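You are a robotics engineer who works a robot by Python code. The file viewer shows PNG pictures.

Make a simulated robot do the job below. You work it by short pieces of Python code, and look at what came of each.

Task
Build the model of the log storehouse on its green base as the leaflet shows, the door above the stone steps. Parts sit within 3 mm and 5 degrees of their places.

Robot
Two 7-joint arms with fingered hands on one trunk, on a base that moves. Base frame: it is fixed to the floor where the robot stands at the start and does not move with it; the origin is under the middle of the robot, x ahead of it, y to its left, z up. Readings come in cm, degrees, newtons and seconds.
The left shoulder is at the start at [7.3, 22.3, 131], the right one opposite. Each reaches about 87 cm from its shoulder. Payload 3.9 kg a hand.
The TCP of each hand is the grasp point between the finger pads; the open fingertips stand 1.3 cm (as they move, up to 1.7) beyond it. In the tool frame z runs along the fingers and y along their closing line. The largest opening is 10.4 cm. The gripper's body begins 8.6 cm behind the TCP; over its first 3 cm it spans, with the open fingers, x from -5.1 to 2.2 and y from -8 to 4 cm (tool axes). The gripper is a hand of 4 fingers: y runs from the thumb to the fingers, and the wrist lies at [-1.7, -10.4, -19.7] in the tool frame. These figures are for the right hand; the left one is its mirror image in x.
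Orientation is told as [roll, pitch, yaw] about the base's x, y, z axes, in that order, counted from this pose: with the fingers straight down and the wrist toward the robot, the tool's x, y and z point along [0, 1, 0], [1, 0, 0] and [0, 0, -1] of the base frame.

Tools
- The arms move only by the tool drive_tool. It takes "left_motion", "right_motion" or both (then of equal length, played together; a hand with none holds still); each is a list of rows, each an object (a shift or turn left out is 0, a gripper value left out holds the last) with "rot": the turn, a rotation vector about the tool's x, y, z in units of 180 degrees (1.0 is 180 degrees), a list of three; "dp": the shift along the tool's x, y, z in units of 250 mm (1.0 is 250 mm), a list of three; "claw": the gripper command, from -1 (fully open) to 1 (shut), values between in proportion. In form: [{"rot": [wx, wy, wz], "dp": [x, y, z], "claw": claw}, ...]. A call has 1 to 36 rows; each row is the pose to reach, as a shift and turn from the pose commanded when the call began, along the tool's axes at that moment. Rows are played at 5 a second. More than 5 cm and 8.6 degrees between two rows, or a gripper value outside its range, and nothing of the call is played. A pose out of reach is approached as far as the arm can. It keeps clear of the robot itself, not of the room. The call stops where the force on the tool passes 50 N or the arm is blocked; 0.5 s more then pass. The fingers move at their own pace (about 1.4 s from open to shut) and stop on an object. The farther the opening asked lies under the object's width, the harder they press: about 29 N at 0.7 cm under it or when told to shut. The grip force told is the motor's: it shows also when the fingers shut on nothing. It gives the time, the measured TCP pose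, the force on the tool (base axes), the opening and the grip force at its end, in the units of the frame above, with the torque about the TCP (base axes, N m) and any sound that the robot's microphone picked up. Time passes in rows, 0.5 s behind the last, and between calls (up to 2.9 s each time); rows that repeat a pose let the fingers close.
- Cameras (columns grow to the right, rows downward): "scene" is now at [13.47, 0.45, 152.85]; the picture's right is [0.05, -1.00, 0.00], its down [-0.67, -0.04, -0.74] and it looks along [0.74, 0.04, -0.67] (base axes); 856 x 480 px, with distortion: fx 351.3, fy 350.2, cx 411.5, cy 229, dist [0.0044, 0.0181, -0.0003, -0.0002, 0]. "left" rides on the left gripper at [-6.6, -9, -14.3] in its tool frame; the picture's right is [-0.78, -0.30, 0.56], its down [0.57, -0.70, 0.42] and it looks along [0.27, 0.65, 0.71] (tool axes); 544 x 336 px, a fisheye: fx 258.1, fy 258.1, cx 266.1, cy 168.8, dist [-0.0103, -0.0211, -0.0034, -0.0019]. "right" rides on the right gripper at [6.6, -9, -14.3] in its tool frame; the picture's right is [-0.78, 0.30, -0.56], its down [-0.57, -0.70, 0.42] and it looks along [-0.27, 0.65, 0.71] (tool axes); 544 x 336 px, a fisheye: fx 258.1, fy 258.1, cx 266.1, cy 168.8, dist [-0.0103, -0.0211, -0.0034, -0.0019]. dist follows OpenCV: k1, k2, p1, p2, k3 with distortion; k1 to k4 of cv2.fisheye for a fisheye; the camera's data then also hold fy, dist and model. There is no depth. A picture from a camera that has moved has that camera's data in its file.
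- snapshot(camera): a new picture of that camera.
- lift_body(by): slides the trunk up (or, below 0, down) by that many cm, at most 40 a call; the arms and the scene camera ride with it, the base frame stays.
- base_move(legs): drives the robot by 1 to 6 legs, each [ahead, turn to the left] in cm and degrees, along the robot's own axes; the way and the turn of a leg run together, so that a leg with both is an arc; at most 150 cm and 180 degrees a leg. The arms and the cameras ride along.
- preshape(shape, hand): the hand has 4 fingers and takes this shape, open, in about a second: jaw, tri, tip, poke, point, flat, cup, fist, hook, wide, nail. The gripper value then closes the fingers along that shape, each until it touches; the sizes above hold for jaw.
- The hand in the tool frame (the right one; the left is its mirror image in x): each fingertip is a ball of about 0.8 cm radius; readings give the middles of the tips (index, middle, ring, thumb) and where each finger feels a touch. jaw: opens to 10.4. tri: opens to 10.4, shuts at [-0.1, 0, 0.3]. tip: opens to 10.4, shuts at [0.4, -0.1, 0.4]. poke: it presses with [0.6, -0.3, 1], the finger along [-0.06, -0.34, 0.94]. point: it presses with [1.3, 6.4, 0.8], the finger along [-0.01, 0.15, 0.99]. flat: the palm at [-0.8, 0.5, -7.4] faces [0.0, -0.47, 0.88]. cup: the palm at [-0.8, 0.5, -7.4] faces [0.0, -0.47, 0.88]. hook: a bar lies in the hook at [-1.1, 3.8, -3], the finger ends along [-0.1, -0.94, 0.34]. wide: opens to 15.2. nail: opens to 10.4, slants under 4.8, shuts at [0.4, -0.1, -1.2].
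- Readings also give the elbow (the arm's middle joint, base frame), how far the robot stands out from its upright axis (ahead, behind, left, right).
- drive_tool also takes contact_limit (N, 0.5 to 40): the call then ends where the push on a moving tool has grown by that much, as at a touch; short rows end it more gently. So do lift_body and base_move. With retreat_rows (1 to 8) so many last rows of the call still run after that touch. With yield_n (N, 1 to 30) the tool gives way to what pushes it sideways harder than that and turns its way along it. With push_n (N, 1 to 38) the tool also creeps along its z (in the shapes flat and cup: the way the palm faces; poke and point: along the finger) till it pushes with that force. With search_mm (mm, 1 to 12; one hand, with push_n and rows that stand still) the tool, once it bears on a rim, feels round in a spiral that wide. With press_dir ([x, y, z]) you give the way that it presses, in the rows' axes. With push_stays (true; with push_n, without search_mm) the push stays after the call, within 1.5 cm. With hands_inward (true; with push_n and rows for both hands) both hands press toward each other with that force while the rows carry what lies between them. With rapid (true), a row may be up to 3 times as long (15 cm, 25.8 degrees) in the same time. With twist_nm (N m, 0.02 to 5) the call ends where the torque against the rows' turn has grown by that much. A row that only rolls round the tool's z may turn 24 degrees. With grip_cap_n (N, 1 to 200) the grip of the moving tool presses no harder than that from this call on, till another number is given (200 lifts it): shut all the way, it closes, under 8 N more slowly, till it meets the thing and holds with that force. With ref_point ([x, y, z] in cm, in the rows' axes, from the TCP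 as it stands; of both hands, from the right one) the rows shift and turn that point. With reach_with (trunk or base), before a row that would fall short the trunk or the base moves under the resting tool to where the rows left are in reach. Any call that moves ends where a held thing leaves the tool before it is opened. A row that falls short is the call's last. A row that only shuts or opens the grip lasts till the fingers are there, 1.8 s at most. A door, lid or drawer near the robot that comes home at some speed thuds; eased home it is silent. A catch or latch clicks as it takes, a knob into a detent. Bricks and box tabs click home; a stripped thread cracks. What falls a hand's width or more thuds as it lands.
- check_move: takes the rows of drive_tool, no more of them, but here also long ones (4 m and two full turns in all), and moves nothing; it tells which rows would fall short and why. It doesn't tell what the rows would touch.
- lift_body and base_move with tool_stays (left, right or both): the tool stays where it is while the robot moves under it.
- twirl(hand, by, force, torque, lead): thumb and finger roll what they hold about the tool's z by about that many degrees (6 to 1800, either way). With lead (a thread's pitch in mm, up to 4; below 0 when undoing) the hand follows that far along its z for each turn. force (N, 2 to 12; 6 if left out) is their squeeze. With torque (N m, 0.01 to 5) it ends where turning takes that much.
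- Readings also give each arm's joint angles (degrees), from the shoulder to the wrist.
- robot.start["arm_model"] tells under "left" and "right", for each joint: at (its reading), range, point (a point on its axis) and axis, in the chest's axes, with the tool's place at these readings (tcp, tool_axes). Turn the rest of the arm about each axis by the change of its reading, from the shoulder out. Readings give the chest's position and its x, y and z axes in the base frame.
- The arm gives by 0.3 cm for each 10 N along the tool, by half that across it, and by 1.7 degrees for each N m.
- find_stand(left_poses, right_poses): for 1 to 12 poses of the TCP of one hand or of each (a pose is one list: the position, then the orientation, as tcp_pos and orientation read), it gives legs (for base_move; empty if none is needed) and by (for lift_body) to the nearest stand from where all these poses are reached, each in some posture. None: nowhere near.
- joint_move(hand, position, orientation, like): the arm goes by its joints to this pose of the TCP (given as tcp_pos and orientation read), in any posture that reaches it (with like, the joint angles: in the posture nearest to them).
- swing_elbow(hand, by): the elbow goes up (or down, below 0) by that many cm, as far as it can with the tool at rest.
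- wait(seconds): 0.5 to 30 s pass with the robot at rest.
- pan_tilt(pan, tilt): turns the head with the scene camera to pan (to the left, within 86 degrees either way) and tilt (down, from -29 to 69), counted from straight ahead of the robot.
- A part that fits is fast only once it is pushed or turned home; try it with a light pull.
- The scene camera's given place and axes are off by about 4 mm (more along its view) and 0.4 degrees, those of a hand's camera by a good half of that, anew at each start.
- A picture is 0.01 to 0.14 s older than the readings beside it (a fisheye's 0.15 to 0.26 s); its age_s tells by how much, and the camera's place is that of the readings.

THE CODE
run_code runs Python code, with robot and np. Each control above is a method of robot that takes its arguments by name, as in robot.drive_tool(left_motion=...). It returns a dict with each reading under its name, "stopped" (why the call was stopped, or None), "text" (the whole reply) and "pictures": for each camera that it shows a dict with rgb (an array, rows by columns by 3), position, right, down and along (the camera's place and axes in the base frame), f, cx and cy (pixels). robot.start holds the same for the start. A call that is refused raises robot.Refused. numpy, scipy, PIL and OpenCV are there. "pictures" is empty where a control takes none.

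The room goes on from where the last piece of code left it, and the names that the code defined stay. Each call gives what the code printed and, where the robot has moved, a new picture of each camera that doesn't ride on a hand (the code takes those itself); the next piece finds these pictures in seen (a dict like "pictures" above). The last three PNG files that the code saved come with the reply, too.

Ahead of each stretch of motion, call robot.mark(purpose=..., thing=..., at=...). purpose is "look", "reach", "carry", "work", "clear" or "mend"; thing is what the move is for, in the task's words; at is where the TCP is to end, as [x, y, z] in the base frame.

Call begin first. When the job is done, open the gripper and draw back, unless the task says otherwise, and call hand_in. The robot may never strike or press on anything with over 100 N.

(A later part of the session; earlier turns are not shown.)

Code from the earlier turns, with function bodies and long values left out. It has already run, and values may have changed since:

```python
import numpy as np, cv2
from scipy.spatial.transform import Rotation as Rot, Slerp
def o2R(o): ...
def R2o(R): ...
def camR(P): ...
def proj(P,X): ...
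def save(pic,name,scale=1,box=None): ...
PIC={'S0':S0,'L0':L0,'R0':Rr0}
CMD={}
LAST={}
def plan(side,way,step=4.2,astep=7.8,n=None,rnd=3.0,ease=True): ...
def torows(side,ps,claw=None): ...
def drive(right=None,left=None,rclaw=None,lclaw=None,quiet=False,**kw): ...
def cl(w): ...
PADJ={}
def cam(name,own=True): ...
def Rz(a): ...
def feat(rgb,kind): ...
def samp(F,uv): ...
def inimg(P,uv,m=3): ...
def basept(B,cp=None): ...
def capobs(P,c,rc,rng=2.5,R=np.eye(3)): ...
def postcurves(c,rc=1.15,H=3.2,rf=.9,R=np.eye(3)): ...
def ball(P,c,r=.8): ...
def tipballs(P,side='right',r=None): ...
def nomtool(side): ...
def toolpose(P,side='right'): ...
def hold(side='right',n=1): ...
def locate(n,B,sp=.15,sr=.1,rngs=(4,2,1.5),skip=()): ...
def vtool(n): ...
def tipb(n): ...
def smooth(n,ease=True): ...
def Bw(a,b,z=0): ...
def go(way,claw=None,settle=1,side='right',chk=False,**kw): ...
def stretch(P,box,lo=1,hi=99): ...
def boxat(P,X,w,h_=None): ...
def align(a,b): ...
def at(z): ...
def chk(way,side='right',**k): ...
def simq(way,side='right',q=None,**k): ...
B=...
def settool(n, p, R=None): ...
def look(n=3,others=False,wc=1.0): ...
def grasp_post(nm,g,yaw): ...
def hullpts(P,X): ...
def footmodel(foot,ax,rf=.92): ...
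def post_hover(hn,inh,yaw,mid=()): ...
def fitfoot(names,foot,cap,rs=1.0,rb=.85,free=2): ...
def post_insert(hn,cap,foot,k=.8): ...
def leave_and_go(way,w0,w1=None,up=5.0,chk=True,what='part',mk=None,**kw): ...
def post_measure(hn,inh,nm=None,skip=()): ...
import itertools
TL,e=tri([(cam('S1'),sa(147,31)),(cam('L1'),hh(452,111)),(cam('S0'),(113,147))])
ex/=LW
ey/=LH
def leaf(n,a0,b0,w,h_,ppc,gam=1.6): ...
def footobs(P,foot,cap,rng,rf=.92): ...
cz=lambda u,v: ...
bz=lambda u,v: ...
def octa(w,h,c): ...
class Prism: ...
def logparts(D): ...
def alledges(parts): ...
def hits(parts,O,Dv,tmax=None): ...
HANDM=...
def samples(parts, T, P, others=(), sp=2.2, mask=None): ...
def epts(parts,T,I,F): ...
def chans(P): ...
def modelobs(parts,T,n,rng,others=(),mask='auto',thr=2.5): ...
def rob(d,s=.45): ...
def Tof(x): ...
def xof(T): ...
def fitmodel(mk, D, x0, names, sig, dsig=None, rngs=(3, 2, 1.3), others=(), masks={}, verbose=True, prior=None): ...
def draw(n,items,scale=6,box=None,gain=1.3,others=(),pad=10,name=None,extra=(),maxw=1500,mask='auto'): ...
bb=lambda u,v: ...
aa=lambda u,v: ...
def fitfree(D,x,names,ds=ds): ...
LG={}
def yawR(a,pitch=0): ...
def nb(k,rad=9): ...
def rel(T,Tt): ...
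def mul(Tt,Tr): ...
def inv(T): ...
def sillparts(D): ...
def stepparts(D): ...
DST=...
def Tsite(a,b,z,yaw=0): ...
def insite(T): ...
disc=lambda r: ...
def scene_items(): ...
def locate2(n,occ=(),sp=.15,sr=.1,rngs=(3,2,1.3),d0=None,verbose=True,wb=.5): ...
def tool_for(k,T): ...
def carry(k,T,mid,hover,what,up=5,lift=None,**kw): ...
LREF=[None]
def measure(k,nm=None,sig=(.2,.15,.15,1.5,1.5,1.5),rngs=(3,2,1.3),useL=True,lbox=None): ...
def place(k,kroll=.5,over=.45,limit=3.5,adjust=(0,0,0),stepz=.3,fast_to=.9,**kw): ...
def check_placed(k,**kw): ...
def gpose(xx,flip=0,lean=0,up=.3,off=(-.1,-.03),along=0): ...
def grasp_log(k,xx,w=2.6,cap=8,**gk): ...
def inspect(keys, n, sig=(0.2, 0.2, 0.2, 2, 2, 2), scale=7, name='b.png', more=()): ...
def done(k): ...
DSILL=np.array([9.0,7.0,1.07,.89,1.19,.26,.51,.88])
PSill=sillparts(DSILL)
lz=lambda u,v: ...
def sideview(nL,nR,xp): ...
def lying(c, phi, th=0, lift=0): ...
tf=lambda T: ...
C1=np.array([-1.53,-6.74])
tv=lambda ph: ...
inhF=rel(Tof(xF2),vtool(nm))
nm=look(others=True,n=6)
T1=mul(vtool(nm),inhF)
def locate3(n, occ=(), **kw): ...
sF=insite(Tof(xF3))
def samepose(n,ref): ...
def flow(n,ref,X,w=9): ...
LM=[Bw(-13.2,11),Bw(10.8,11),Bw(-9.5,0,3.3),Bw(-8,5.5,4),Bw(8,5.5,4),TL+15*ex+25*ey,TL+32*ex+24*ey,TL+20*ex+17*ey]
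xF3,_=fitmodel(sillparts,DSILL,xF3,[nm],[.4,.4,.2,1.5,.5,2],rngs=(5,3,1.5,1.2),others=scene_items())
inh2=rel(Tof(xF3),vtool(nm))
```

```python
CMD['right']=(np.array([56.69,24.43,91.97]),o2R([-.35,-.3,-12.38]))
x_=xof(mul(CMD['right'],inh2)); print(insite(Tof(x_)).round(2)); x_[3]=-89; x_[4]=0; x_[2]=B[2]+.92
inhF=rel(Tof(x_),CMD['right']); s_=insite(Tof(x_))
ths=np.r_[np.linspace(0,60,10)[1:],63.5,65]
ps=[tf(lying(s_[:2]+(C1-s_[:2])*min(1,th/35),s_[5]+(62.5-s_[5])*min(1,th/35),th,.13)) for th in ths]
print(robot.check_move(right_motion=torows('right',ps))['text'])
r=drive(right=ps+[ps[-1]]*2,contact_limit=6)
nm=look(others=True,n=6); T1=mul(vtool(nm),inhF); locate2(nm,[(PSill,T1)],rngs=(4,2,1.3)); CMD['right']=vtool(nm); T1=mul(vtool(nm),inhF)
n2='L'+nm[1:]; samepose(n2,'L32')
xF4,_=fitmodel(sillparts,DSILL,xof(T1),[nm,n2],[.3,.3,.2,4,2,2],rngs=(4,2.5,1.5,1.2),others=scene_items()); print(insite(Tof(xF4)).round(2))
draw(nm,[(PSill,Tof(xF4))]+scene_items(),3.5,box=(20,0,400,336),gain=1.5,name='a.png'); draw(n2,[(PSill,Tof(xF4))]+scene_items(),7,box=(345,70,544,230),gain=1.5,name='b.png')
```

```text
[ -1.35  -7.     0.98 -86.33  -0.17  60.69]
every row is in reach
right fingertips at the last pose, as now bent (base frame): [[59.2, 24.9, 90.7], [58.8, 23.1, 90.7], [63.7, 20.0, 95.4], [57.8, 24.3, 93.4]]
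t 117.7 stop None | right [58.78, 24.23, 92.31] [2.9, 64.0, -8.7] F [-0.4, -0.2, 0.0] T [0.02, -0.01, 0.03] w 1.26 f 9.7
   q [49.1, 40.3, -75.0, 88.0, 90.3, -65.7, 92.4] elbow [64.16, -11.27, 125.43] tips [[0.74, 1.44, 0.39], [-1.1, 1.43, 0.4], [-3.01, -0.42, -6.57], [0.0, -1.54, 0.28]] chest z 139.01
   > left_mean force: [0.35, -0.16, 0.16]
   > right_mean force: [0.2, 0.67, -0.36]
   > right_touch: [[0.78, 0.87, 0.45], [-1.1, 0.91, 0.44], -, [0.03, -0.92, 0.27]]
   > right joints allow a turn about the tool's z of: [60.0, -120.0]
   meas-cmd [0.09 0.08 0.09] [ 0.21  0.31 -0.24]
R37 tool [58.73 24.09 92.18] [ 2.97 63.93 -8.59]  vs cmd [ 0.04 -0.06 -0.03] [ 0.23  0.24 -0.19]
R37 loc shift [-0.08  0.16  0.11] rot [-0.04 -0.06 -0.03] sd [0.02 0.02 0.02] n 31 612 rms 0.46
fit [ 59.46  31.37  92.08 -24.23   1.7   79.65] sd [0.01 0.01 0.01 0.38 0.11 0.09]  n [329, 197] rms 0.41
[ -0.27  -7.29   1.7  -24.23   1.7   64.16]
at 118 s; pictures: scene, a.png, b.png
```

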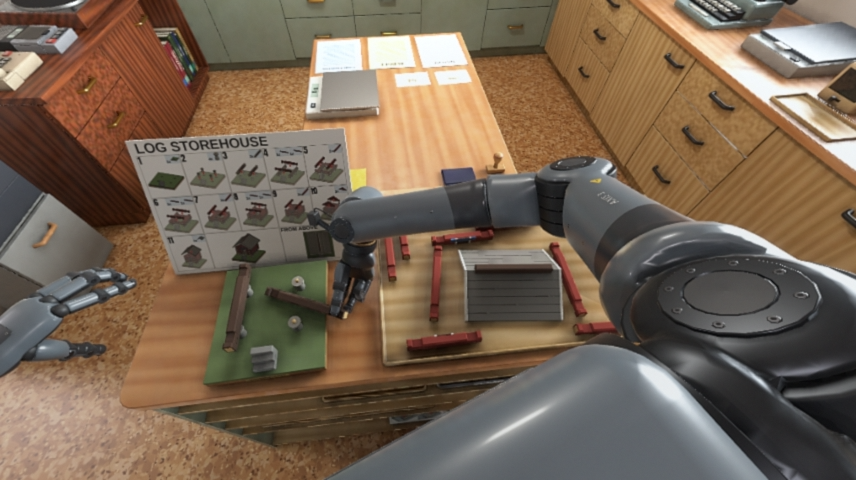

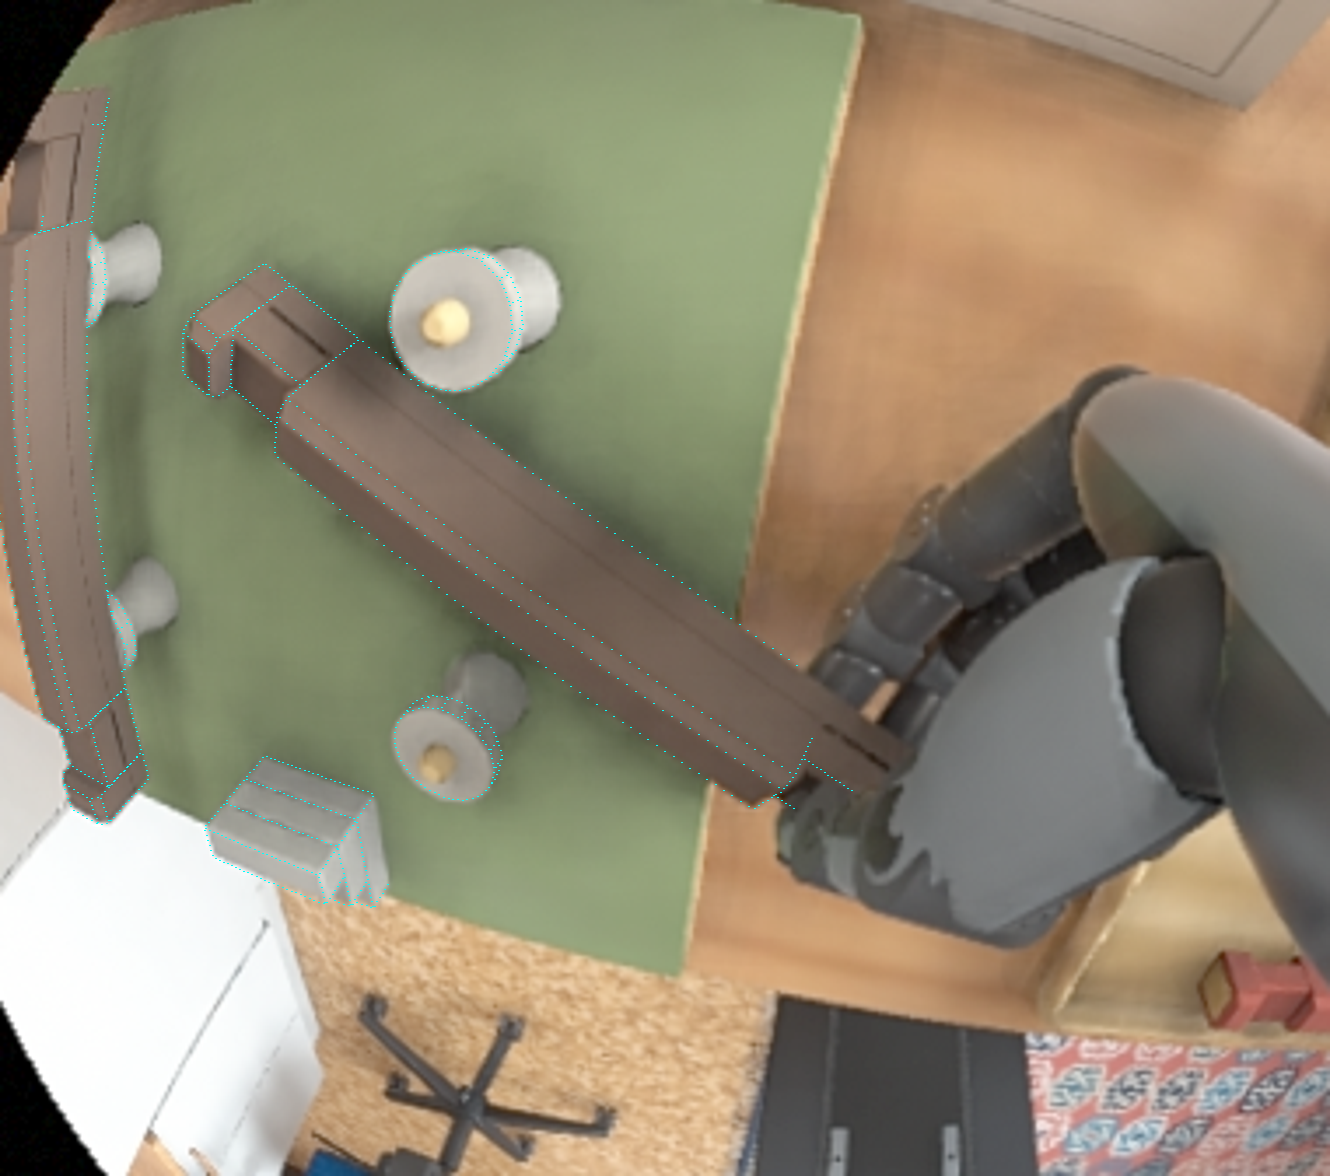

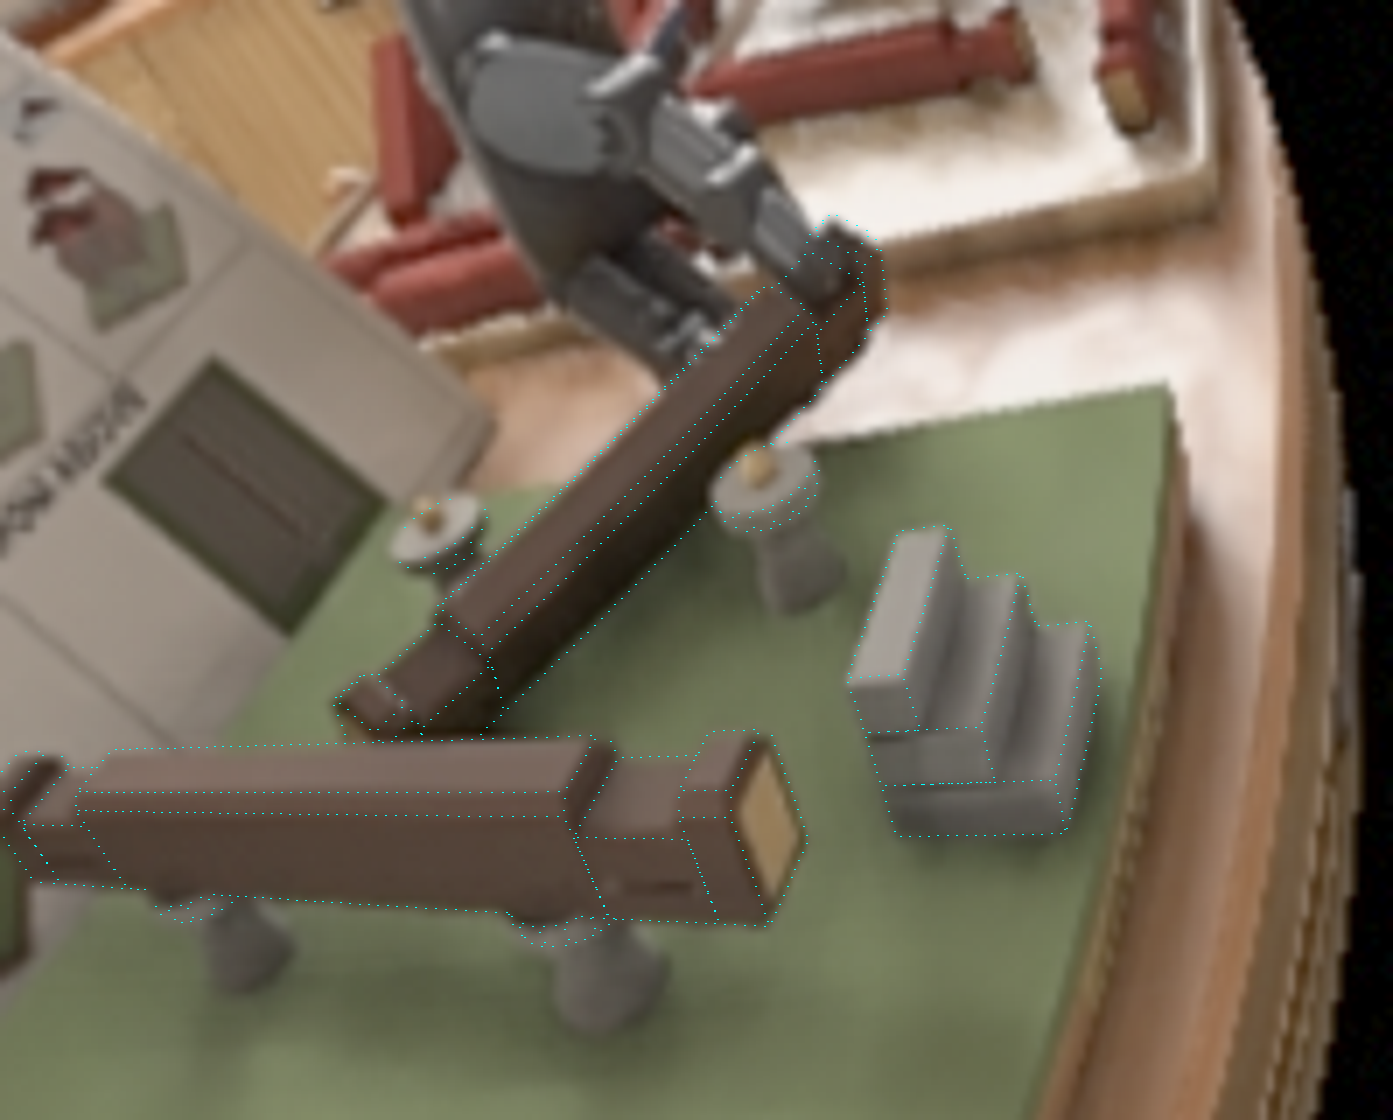

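```python
import inspect as _insp
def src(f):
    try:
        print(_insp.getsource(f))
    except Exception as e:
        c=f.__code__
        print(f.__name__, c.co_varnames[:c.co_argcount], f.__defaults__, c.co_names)
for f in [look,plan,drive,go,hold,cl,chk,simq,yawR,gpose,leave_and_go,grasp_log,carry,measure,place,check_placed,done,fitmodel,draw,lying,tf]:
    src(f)
print(xF4, inhF)
print(CMD['right'])
```

```text
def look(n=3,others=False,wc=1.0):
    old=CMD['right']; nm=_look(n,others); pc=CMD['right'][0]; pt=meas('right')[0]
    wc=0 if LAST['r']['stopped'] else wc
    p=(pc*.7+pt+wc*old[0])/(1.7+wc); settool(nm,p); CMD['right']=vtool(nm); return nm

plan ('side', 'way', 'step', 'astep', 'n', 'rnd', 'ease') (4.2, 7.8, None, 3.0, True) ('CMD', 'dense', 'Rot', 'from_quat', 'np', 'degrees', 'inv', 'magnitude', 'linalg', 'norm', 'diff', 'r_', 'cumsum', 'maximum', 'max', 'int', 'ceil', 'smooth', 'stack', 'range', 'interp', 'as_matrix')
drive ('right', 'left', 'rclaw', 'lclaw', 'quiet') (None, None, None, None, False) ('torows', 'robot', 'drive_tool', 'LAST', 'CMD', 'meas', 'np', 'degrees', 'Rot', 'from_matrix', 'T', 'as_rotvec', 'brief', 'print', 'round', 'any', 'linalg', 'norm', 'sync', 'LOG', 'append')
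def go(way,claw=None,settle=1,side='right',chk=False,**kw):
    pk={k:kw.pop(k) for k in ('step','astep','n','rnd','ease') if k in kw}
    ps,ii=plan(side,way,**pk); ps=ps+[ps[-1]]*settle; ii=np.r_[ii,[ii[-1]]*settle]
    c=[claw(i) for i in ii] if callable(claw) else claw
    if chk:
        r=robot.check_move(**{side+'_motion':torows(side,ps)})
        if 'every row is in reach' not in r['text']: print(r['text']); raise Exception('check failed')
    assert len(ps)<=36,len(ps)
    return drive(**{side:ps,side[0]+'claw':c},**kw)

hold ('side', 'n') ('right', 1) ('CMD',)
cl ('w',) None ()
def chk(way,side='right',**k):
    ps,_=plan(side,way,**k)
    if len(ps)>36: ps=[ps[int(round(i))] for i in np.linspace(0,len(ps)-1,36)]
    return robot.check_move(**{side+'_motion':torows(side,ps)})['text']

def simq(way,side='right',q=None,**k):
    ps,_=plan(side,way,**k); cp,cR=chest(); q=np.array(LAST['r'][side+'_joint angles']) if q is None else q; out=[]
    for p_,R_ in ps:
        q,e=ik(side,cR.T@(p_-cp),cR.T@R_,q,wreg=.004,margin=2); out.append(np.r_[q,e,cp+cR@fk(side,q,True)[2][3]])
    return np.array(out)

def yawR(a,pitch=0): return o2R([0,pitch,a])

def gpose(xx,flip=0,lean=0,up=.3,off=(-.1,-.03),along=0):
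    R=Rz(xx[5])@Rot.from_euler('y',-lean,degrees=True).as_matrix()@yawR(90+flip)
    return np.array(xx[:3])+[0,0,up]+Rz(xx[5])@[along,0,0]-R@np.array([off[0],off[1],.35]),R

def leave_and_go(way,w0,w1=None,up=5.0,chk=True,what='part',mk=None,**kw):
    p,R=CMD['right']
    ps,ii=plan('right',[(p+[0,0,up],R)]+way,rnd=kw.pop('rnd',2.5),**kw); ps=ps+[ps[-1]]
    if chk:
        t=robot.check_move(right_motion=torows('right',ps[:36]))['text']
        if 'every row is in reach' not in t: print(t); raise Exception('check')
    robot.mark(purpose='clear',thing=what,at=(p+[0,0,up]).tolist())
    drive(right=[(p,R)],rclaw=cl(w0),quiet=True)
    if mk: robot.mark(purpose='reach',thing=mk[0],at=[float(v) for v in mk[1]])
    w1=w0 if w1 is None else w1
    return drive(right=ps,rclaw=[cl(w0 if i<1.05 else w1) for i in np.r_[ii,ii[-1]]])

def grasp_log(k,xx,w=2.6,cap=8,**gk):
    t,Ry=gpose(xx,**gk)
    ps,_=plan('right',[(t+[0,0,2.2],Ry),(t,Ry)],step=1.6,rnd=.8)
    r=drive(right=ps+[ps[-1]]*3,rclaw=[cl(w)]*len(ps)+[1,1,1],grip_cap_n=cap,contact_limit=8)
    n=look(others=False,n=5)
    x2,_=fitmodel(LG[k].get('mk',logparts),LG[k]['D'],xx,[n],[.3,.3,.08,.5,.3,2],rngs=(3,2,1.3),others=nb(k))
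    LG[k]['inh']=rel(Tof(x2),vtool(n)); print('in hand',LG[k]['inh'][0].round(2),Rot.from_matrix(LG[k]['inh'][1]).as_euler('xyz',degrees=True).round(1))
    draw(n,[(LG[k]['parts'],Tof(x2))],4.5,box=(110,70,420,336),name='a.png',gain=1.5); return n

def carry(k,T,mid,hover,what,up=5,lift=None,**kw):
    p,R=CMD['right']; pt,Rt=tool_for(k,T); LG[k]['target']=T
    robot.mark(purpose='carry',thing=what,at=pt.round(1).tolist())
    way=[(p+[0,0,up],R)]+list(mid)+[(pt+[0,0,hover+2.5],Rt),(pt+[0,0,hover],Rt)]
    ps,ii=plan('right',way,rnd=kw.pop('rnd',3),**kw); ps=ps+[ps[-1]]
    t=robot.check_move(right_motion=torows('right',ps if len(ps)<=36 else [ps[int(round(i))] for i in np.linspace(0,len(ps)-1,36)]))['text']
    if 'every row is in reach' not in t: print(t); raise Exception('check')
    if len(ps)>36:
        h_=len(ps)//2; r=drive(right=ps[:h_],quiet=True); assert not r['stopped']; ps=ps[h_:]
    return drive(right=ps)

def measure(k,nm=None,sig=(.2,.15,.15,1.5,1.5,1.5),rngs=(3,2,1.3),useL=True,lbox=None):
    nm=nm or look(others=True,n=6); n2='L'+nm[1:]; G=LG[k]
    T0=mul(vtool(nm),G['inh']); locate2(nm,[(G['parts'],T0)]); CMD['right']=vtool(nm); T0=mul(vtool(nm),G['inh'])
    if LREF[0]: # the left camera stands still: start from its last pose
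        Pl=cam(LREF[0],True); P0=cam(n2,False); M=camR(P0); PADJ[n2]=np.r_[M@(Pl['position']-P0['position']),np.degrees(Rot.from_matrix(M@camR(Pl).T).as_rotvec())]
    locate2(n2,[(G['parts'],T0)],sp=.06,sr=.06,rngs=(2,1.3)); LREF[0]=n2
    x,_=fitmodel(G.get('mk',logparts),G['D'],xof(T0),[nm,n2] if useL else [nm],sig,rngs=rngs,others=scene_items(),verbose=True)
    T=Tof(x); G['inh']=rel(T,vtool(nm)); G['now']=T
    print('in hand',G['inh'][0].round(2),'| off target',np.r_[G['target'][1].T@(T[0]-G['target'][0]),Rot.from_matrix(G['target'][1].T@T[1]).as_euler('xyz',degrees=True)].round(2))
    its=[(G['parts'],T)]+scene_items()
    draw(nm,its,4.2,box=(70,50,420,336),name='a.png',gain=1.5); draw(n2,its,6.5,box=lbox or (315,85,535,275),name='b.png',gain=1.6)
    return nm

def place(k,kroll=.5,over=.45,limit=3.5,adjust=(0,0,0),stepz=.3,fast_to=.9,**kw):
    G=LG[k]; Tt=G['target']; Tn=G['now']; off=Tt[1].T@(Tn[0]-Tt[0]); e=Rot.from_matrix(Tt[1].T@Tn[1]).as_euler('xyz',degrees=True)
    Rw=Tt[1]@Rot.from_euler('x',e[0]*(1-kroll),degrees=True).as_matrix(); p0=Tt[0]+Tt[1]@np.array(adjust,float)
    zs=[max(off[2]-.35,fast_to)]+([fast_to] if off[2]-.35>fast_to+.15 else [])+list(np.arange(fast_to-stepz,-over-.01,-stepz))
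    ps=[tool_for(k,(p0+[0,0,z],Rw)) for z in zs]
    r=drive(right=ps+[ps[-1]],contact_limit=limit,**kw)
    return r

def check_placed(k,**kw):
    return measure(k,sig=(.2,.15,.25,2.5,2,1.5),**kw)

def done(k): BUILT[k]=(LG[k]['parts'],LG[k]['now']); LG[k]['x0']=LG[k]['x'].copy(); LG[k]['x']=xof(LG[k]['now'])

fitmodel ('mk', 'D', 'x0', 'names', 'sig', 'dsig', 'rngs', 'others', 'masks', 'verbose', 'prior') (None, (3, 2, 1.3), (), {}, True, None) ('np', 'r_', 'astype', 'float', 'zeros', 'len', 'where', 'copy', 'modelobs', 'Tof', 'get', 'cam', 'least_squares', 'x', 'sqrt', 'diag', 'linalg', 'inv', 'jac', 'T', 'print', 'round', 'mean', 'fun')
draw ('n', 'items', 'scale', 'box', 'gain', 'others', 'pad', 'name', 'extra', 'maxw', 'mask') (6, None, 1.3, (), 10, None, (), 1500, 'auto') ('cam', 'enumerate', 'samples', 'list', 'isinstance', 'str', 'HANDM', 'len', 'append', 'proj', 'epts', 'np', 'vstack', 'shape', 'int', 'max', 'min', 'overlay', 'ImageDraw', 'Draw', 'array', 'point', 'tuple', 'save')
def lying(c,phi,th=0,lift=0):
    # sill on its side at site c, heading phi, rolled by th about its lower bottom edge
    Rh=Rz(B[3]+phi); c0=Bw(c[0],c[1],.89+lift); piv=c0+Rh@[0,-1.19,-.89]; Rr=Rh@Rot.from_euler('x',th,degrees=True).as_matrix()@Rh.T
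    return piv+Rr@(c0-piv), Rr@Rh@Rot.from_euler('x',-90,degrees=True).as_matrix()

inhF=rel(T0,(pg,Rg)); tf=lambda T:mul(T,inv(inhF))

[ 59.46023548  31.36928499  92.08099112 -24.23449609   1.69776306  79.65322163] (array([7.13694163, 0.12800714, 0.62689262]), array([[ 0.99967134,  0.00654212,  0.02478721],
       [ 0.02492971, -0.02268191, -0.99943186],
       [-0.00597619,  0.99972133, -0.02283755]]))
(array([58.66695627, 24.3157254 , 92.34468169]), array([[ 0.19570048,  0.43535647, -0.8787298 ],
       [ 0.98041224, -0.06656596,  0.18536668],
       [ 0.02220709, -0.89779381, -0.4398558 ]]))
at 118 s; pictures: none, as the robot has not moved
```

```python
old=CMD['right']
n=look(others=True,n=6)
CMD['right']=old
print(n, LAST['r']['text'] if 'text' in LAST['r'] else '')
its=[(PSill,Tof(xF4))]+scene_items()
draw(n,its,2.6,box=(0,0,544,336),name='a.png',gain=1.5)
draw('L'+n[1:],its,5,box=(280,60,544,300),name='b.png',gain=1.6)
draw('S'+n[1:],its,5,box=(120,130,420,330),name='c.png',gain=1.3)
```

```text
R38 tool [58.73 24.1  92.18] [ 2.97 63.93 -8.6 ]  vs cmd [ 0.06 -0.22 -0.16] [0.04 0.06 0.03]
R38 time: 117.7
left_tcp_pos: [47.93, 56.63, 104.91]
left_orientation: [0.1, -36.6, -18.2]
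left_wrist_force: [-0.7, 0.7, 0.5]
left_mean force: [0.35, -0.16, 0.16]
left_torque: [-0.01, -0.06, 0.02]
left_grip_width: 10.41
left_finger_force: 0.1
left_shape: jaw
left_fingertips: [[-1.17, 5.83, 0.31], [1.07, 5.99, 0.37], [3.49, 6.0, 0.02], [-0.02, -6.02, 0.11]]
left_joint angles: [0.6, 16.5, 25.1, 101.6, 83.7, -78.9, -66.6]
left_elbow: [11.0, 34.17, 111.74]
right_tcp_pos: [58.78, 24.23, 92.31]
right_orientation: [2.9, 64.0, -8.7]
right_wrist_force: [-0.4, -0.2, 0.0]
right_mean force: [0.2, 0.67, -0.36]
right_torque: [0.02, -0.01, 0.03]
right_grip_width: 1.26
right_finger_force: 9.7
right_shape: tri
right_fingertips: [[0.74, 1.44, 0.39], [-1.1, 1.43, 0.4], [-3.01, -0.42, -6.57], [0.0, -1.54, 0.28]]
right_touch: [[0.78, 0.87, 0.45], [-1.1, 0.91, 0.44], -, [0.03, -0.92, 0.27]]
right_joint angles: [49.1, 40.3, -75.0, 88.0, 90.3, -65.7, 92.4]
right_elbow: [64.16, -11.27, 125.43]
right joints allow a turn about the tool's z of: [60.0, -120.0]
trunk travel left (down, up): [-84.3, 9.7]
robot x, y, heading: [19.92, 2.2, 32.8]
stands out: [60.0, 23.7, 52.9, 42.3]
chest position: [19.74, 2.33, 139.01]
chest axes: [[0.8409, 0.5412, -0.0002], [-0.5412, 0.8409, 0.0], [0.0001, 0.0001, 1.0]]
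head pan, tilt: [-25.0, 53.0]
at 118 s; pictures: a.png, b.png, c.png
```

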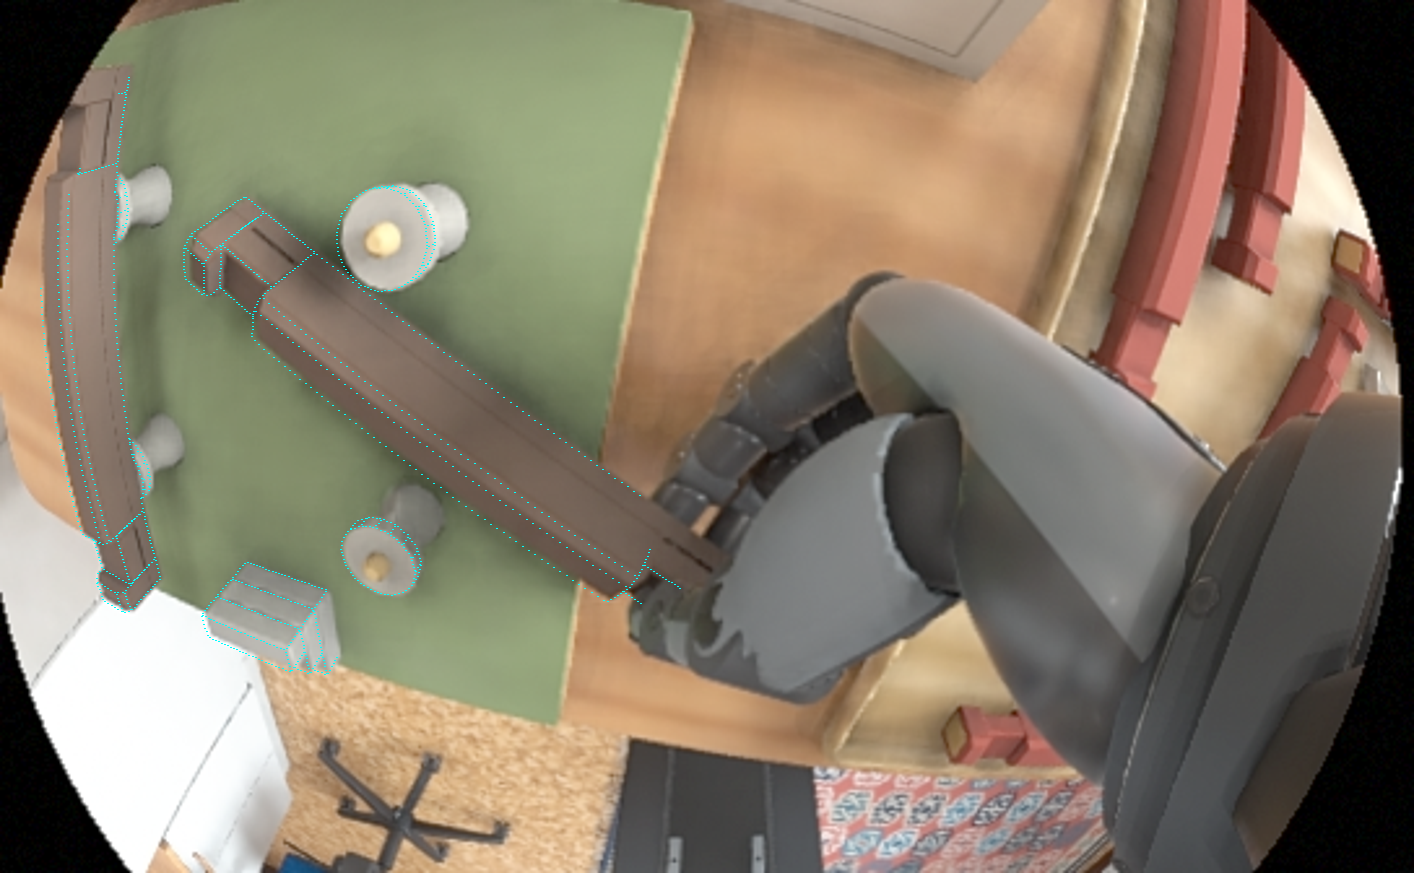

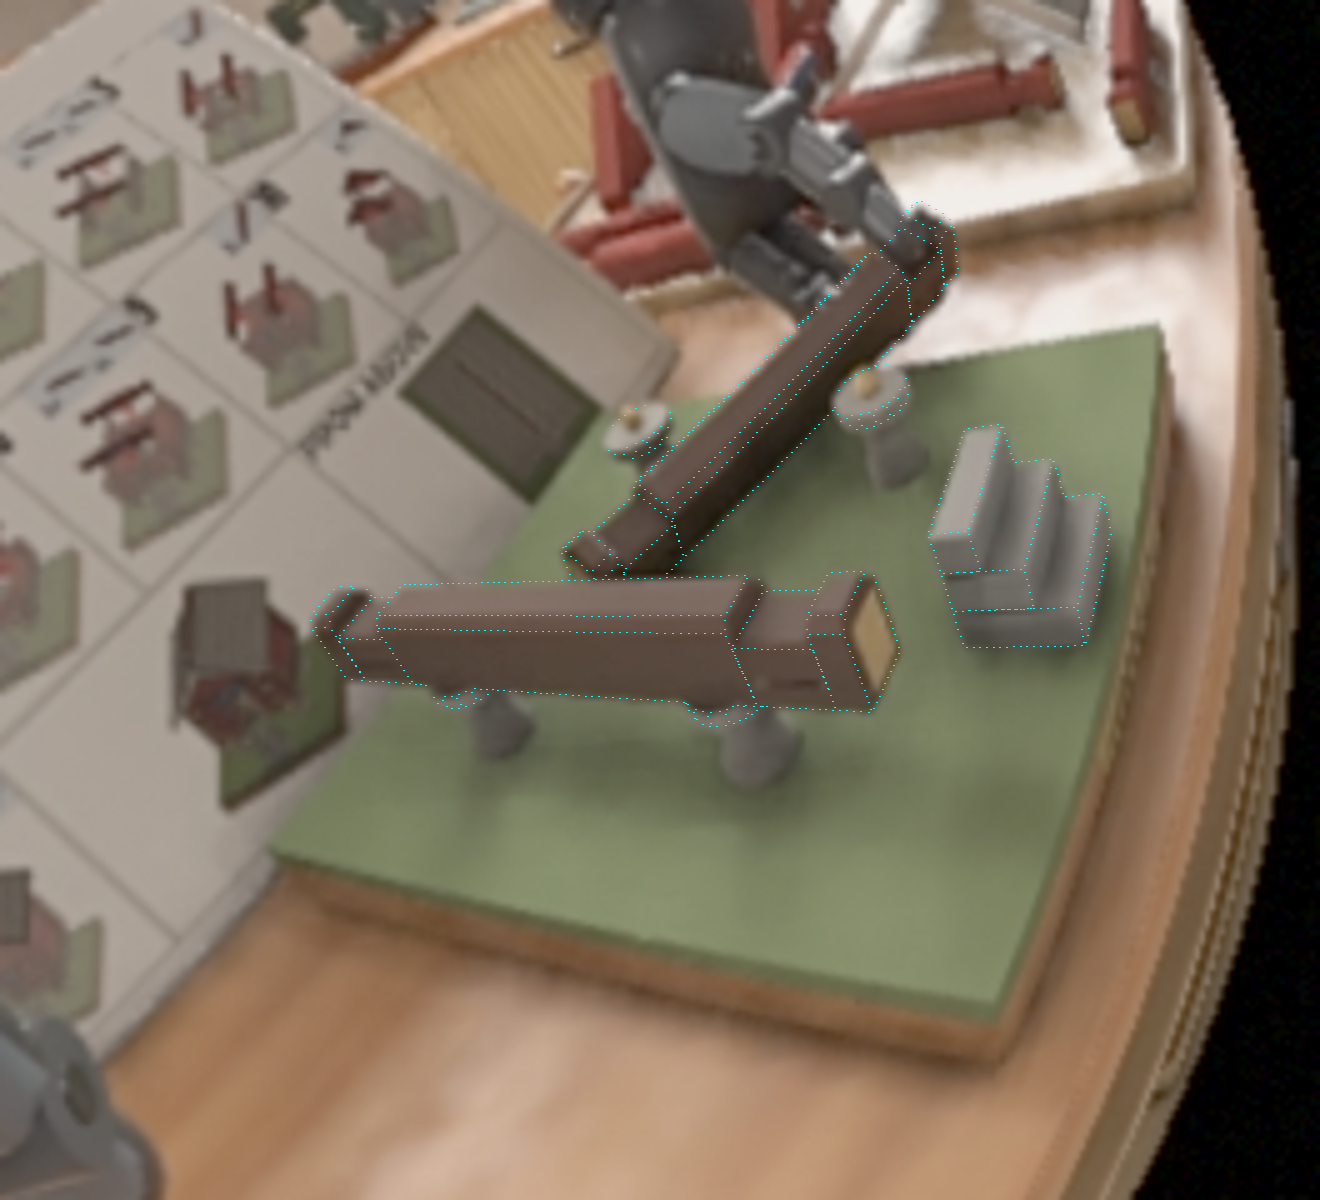

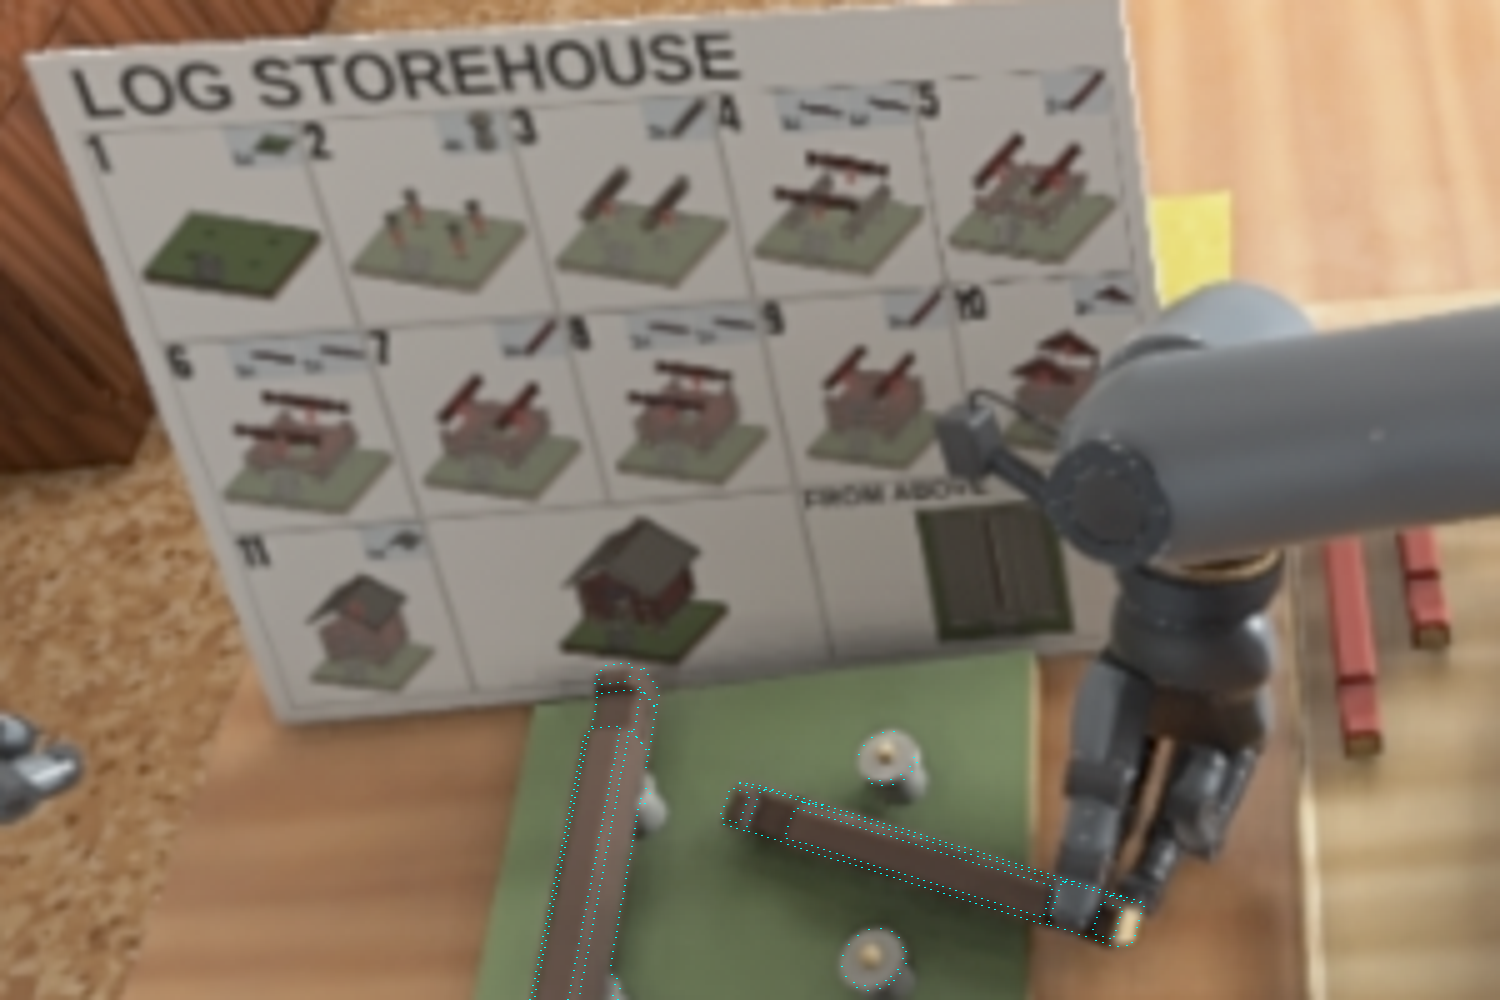

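```python
p,R=CMD['right']
robot.mark(purpose='mend',thing='dark sill',at=(p+[0,0,-.25]).tolist())
r=drive(right=[(p+[0,0,-.12],R),(p+[0,0,-.25],R),(p+[0,0,-.25],R)],contact_limit=2.5)
p,R=CMD['right']
r=drive(right=[(p,R)]*5,rclaw=[cl(1.7),cl(2.1),cl(2.5),cl(2.8),cl(2.8)])
old=CMD['right']
n=look(others=True,n=4); CMD['right']=old
T0=lying((0,0),64,90)
x0=xF4.copy(); x0[3]=0; x0[4]=0; x0[2]=90.38+1.19; x0[:2]+=Rz(x0[5])[:2,:2]@[0,-.55]
its=[(PSill,Tof(x0))]+scene_items()
draw(n,its,2.6,box=(0,0,544,336),name='a.png',gain=1.5)
draw('L'+n[1:],its,5,box=(280,60,544,300),name='b.png',gain=1.6)
```

```text
t 118.6 stop None | right [58.78, 24.08, 91.95] [2.9, 63.9, -8.7] F [-0.7, 0.0, -0.2] T [-0.01, 0.01, -0.01] w 1.26 f 10.1
   q [48.9, 40.1, -75.1, 87.6, 90.1, -65.5, 92.2] elbow [64.18, -11.44, 125.46] tips [[0.74, 1.44, 0.39], [-1.1, 1.43, 0.4], [-3.01, -0.42, -6.57], [0.0, -1.54, 0.28]] chest z 139.01
   > right_touch: [[0.8, 0.87, 0.45], [-1.09, 0.84, 0.44], -, [0.06, -0.9, 0.28]]
   > right joints allow a turn about the tool's z of: [60.0, -120.0]
   meas-cmd [ 0.11 -0.24 -0.14] [ 0.01  0.03 -0.02]
t 120.6 stop None | right [58.78, 24.1, 91.95] [2.9, 63.9, -8.7] F [0.7, 0.1, -0.6] T [0.0, -0.04, -0.02] w 2.61 f 0.1
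   q [48.9, 40.1, -75.1, 87.6, 90.1, -65.5, 92.2] elbow [64.18, -11.44, 125.46] tips [[0.88, 2.17, 0.42], [-1.16, 2.18, 0.36], [-3.0, -0.64, -5.45], [0.01, -2.16, 0.34]] chest z 139.01
   > left_mean force: [0.02, -0.02, 0.01]
   > right_mean force: [0.01, 0.18, -0.25]
   > right joints allow a turn about the tool's z of: [60.0, -120.0]
   meas-cmd [ 0.11 -0.22 -0.14] [ 0.01  0.03 -0.02]
R39 tool [58.74 24.18 91.99] [ 3.06 63.97 -8.51]  vs cmd [ 0.08 -0.13 -0.11] [0.09 0.09 0.03]
at 121 s; pictures: scene, a.png, b.png
```

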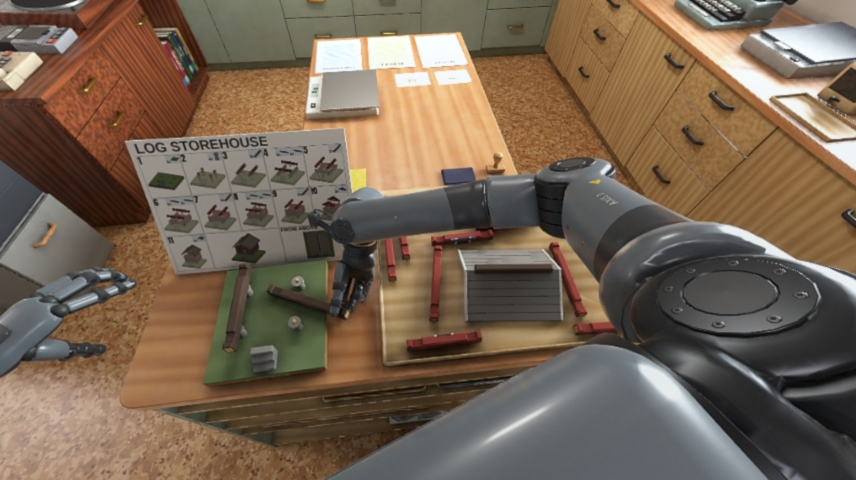

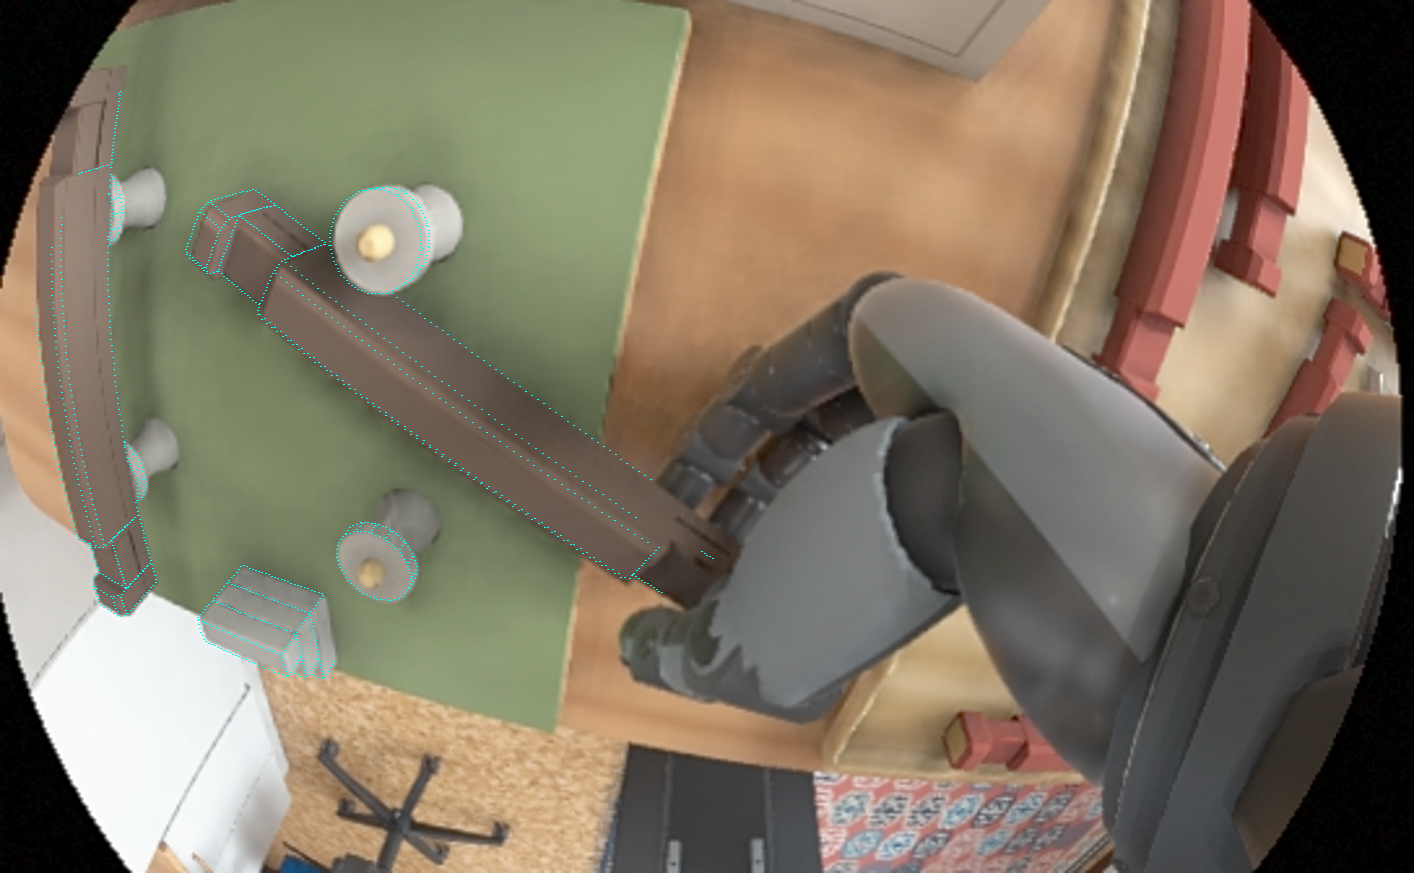

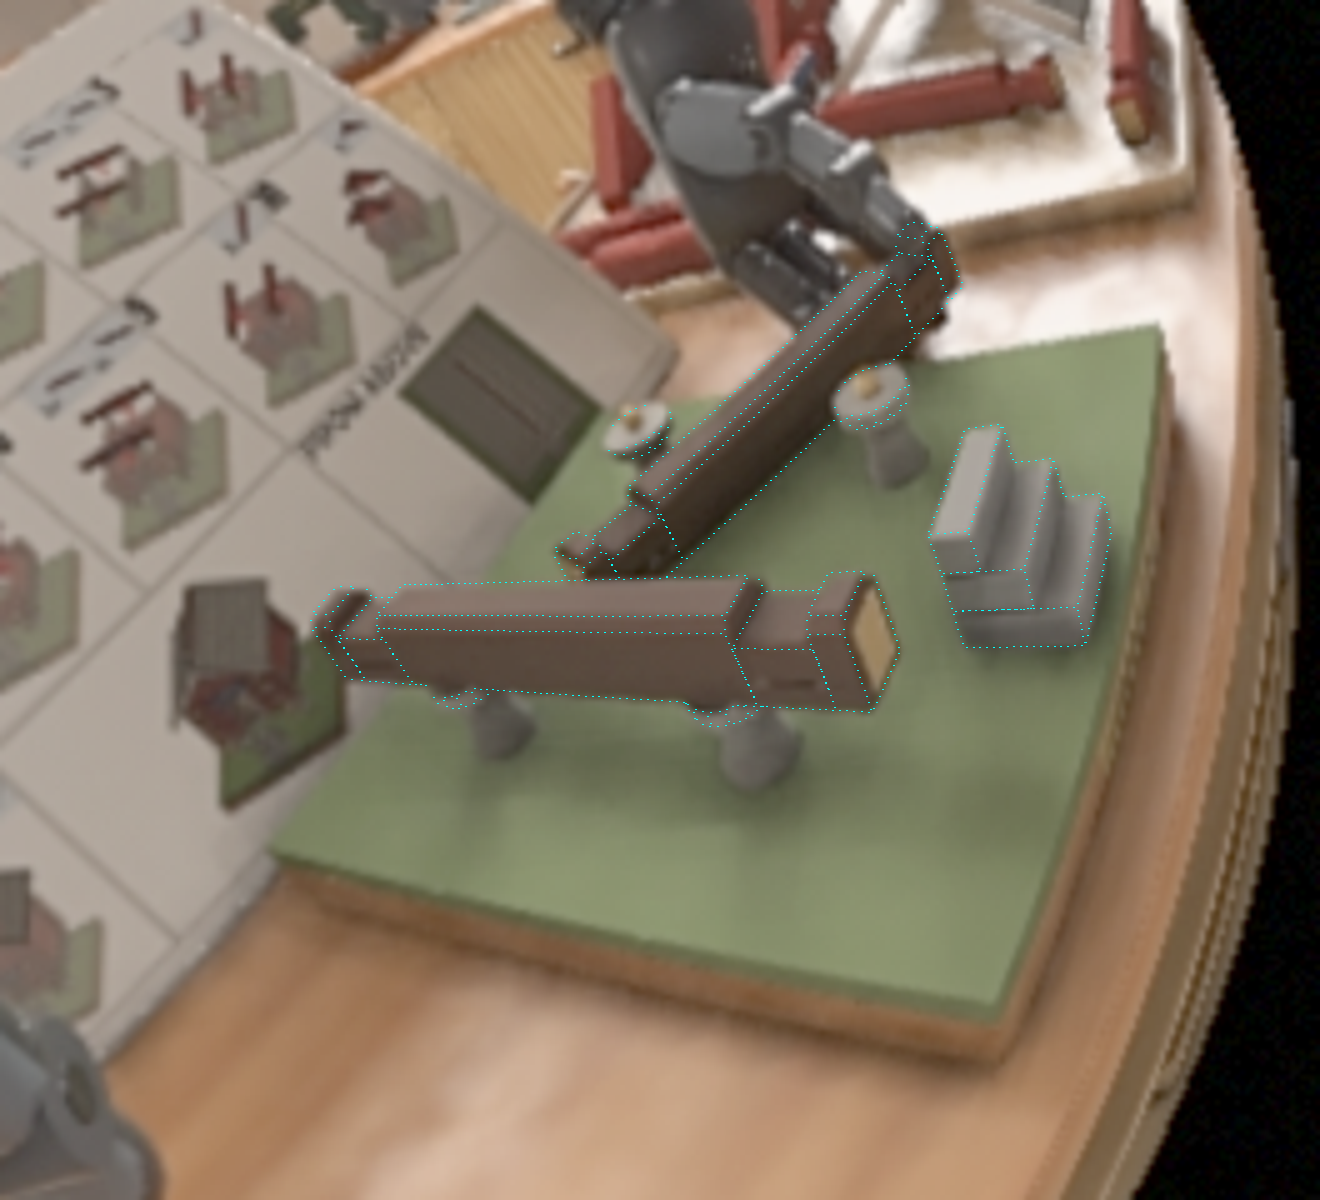

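```python
nm=n; n2='L'+n[1:]
locate2(nm,[(PSill,Tof(x0))]); 
Pl=cam(LREF[0],True); P0=cam(n2,False); M=camR(P0); PADJ[n2]=np.r_[M@(Pl['position']-P0['position']),np.degrees(Rot.from_matrix(M@camR(Pl).T).as_rotvec())]
locate2(n2,[(PSill,Tof(x0))],sp=.06,sr=.06,rngs=(2,1.3)); LREF[0]=n2
xU,_=fitmodel(sillparts,DSILL,x0,[nm,n2],[.4,.4,.05,.5,.3,2],rngs=(3,2,1.3),others=scene_items())
print(xU, insite(Tof(xU)))
print(vtool(nm)[0],CMD['right'][0])
c=insite(Tof(xU))
for a,b in [(4.5,-5.5),(-4.5,-5.5),(4.5,5.5)]:
    print(a,b,(Tof(xU)[1].T@(Bw(a,b,1.19)-xU[:3])).round(2))
print(LG['dk2'].keys())
t,Rg=gpose(xU,flip=180,up=0.0); print(t,R2o(Rg))
p,R=vtool(nm)
d=Rz(xU[5])@[0,-1,0]
way=[(p+d*2.6,R),(p+d*2.6+[0,0,3.5],R@Rot.from_euler('x',-12,degrees=True).as_matrix()),(t+[0,0,6.5],Rg),(t+[0,0,4],Rg)]
print([R2o(w[1]).round(1) for w in way])
print(chk(way,rnd=1.5))
```

```text
R39 loc shift [-0.06  0.1   0.04] rot [-0.05 -0.1   0.  ] sd [0.02 0.02 0.02] n 28 606 rms 0.46
L39 loc shift [ 0.02 -0.01 -0.  ] rot [-0.01  0.01 -0.02] sd [0.03 0.03 0.04] n 27 413 rms 0.39
fit [59.93 31.18 91.67 -2.13  0.07 79.22] sd [0.01 0.01 0.01 0.35 0.12 0.09]  n [321, 161] rms 0.54
[59.93147975 31.1781185  91.66791376 -2.12738366  0.07003958 79.21959651] [ 0.12813772 -7.60428443  1.28771207 -2.12738366  0.07003958 63.72265299]
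[58.69718601 24.28695108 92.03911975] [58.66695627 24.3157254  92.09468169]
4.5 -5.5 [ 3.82 -2.98 -0.2 ]
-4.5 -5.5 [-0.16  5.08  0.09]
4.5 5.5 [13.69  1.88 -0.01]
dict_keys(['x', 'D', 'parts', 'mk', 'inh', 'target', 'now'])
[59.97965482 31.27074227 92.01791376] [  0.           0.         -10.78040349]
[array([ 3. , 63.9, -8.6]), array([ 2.1, 51.9, -9.6]), array([  0. ,   0. , -10.8]), array([  0. ,   0. , -10.8])]
every row is in reach
right fingertips at the last pose, as now bent (base frame): [[62.4, 31.6, 95.5], [62.0, 29.6, 95.5], [58.8, 28.3, 101.3], [57.9, 31.5, 95.6]]
at 121 s; pictures: scene
```

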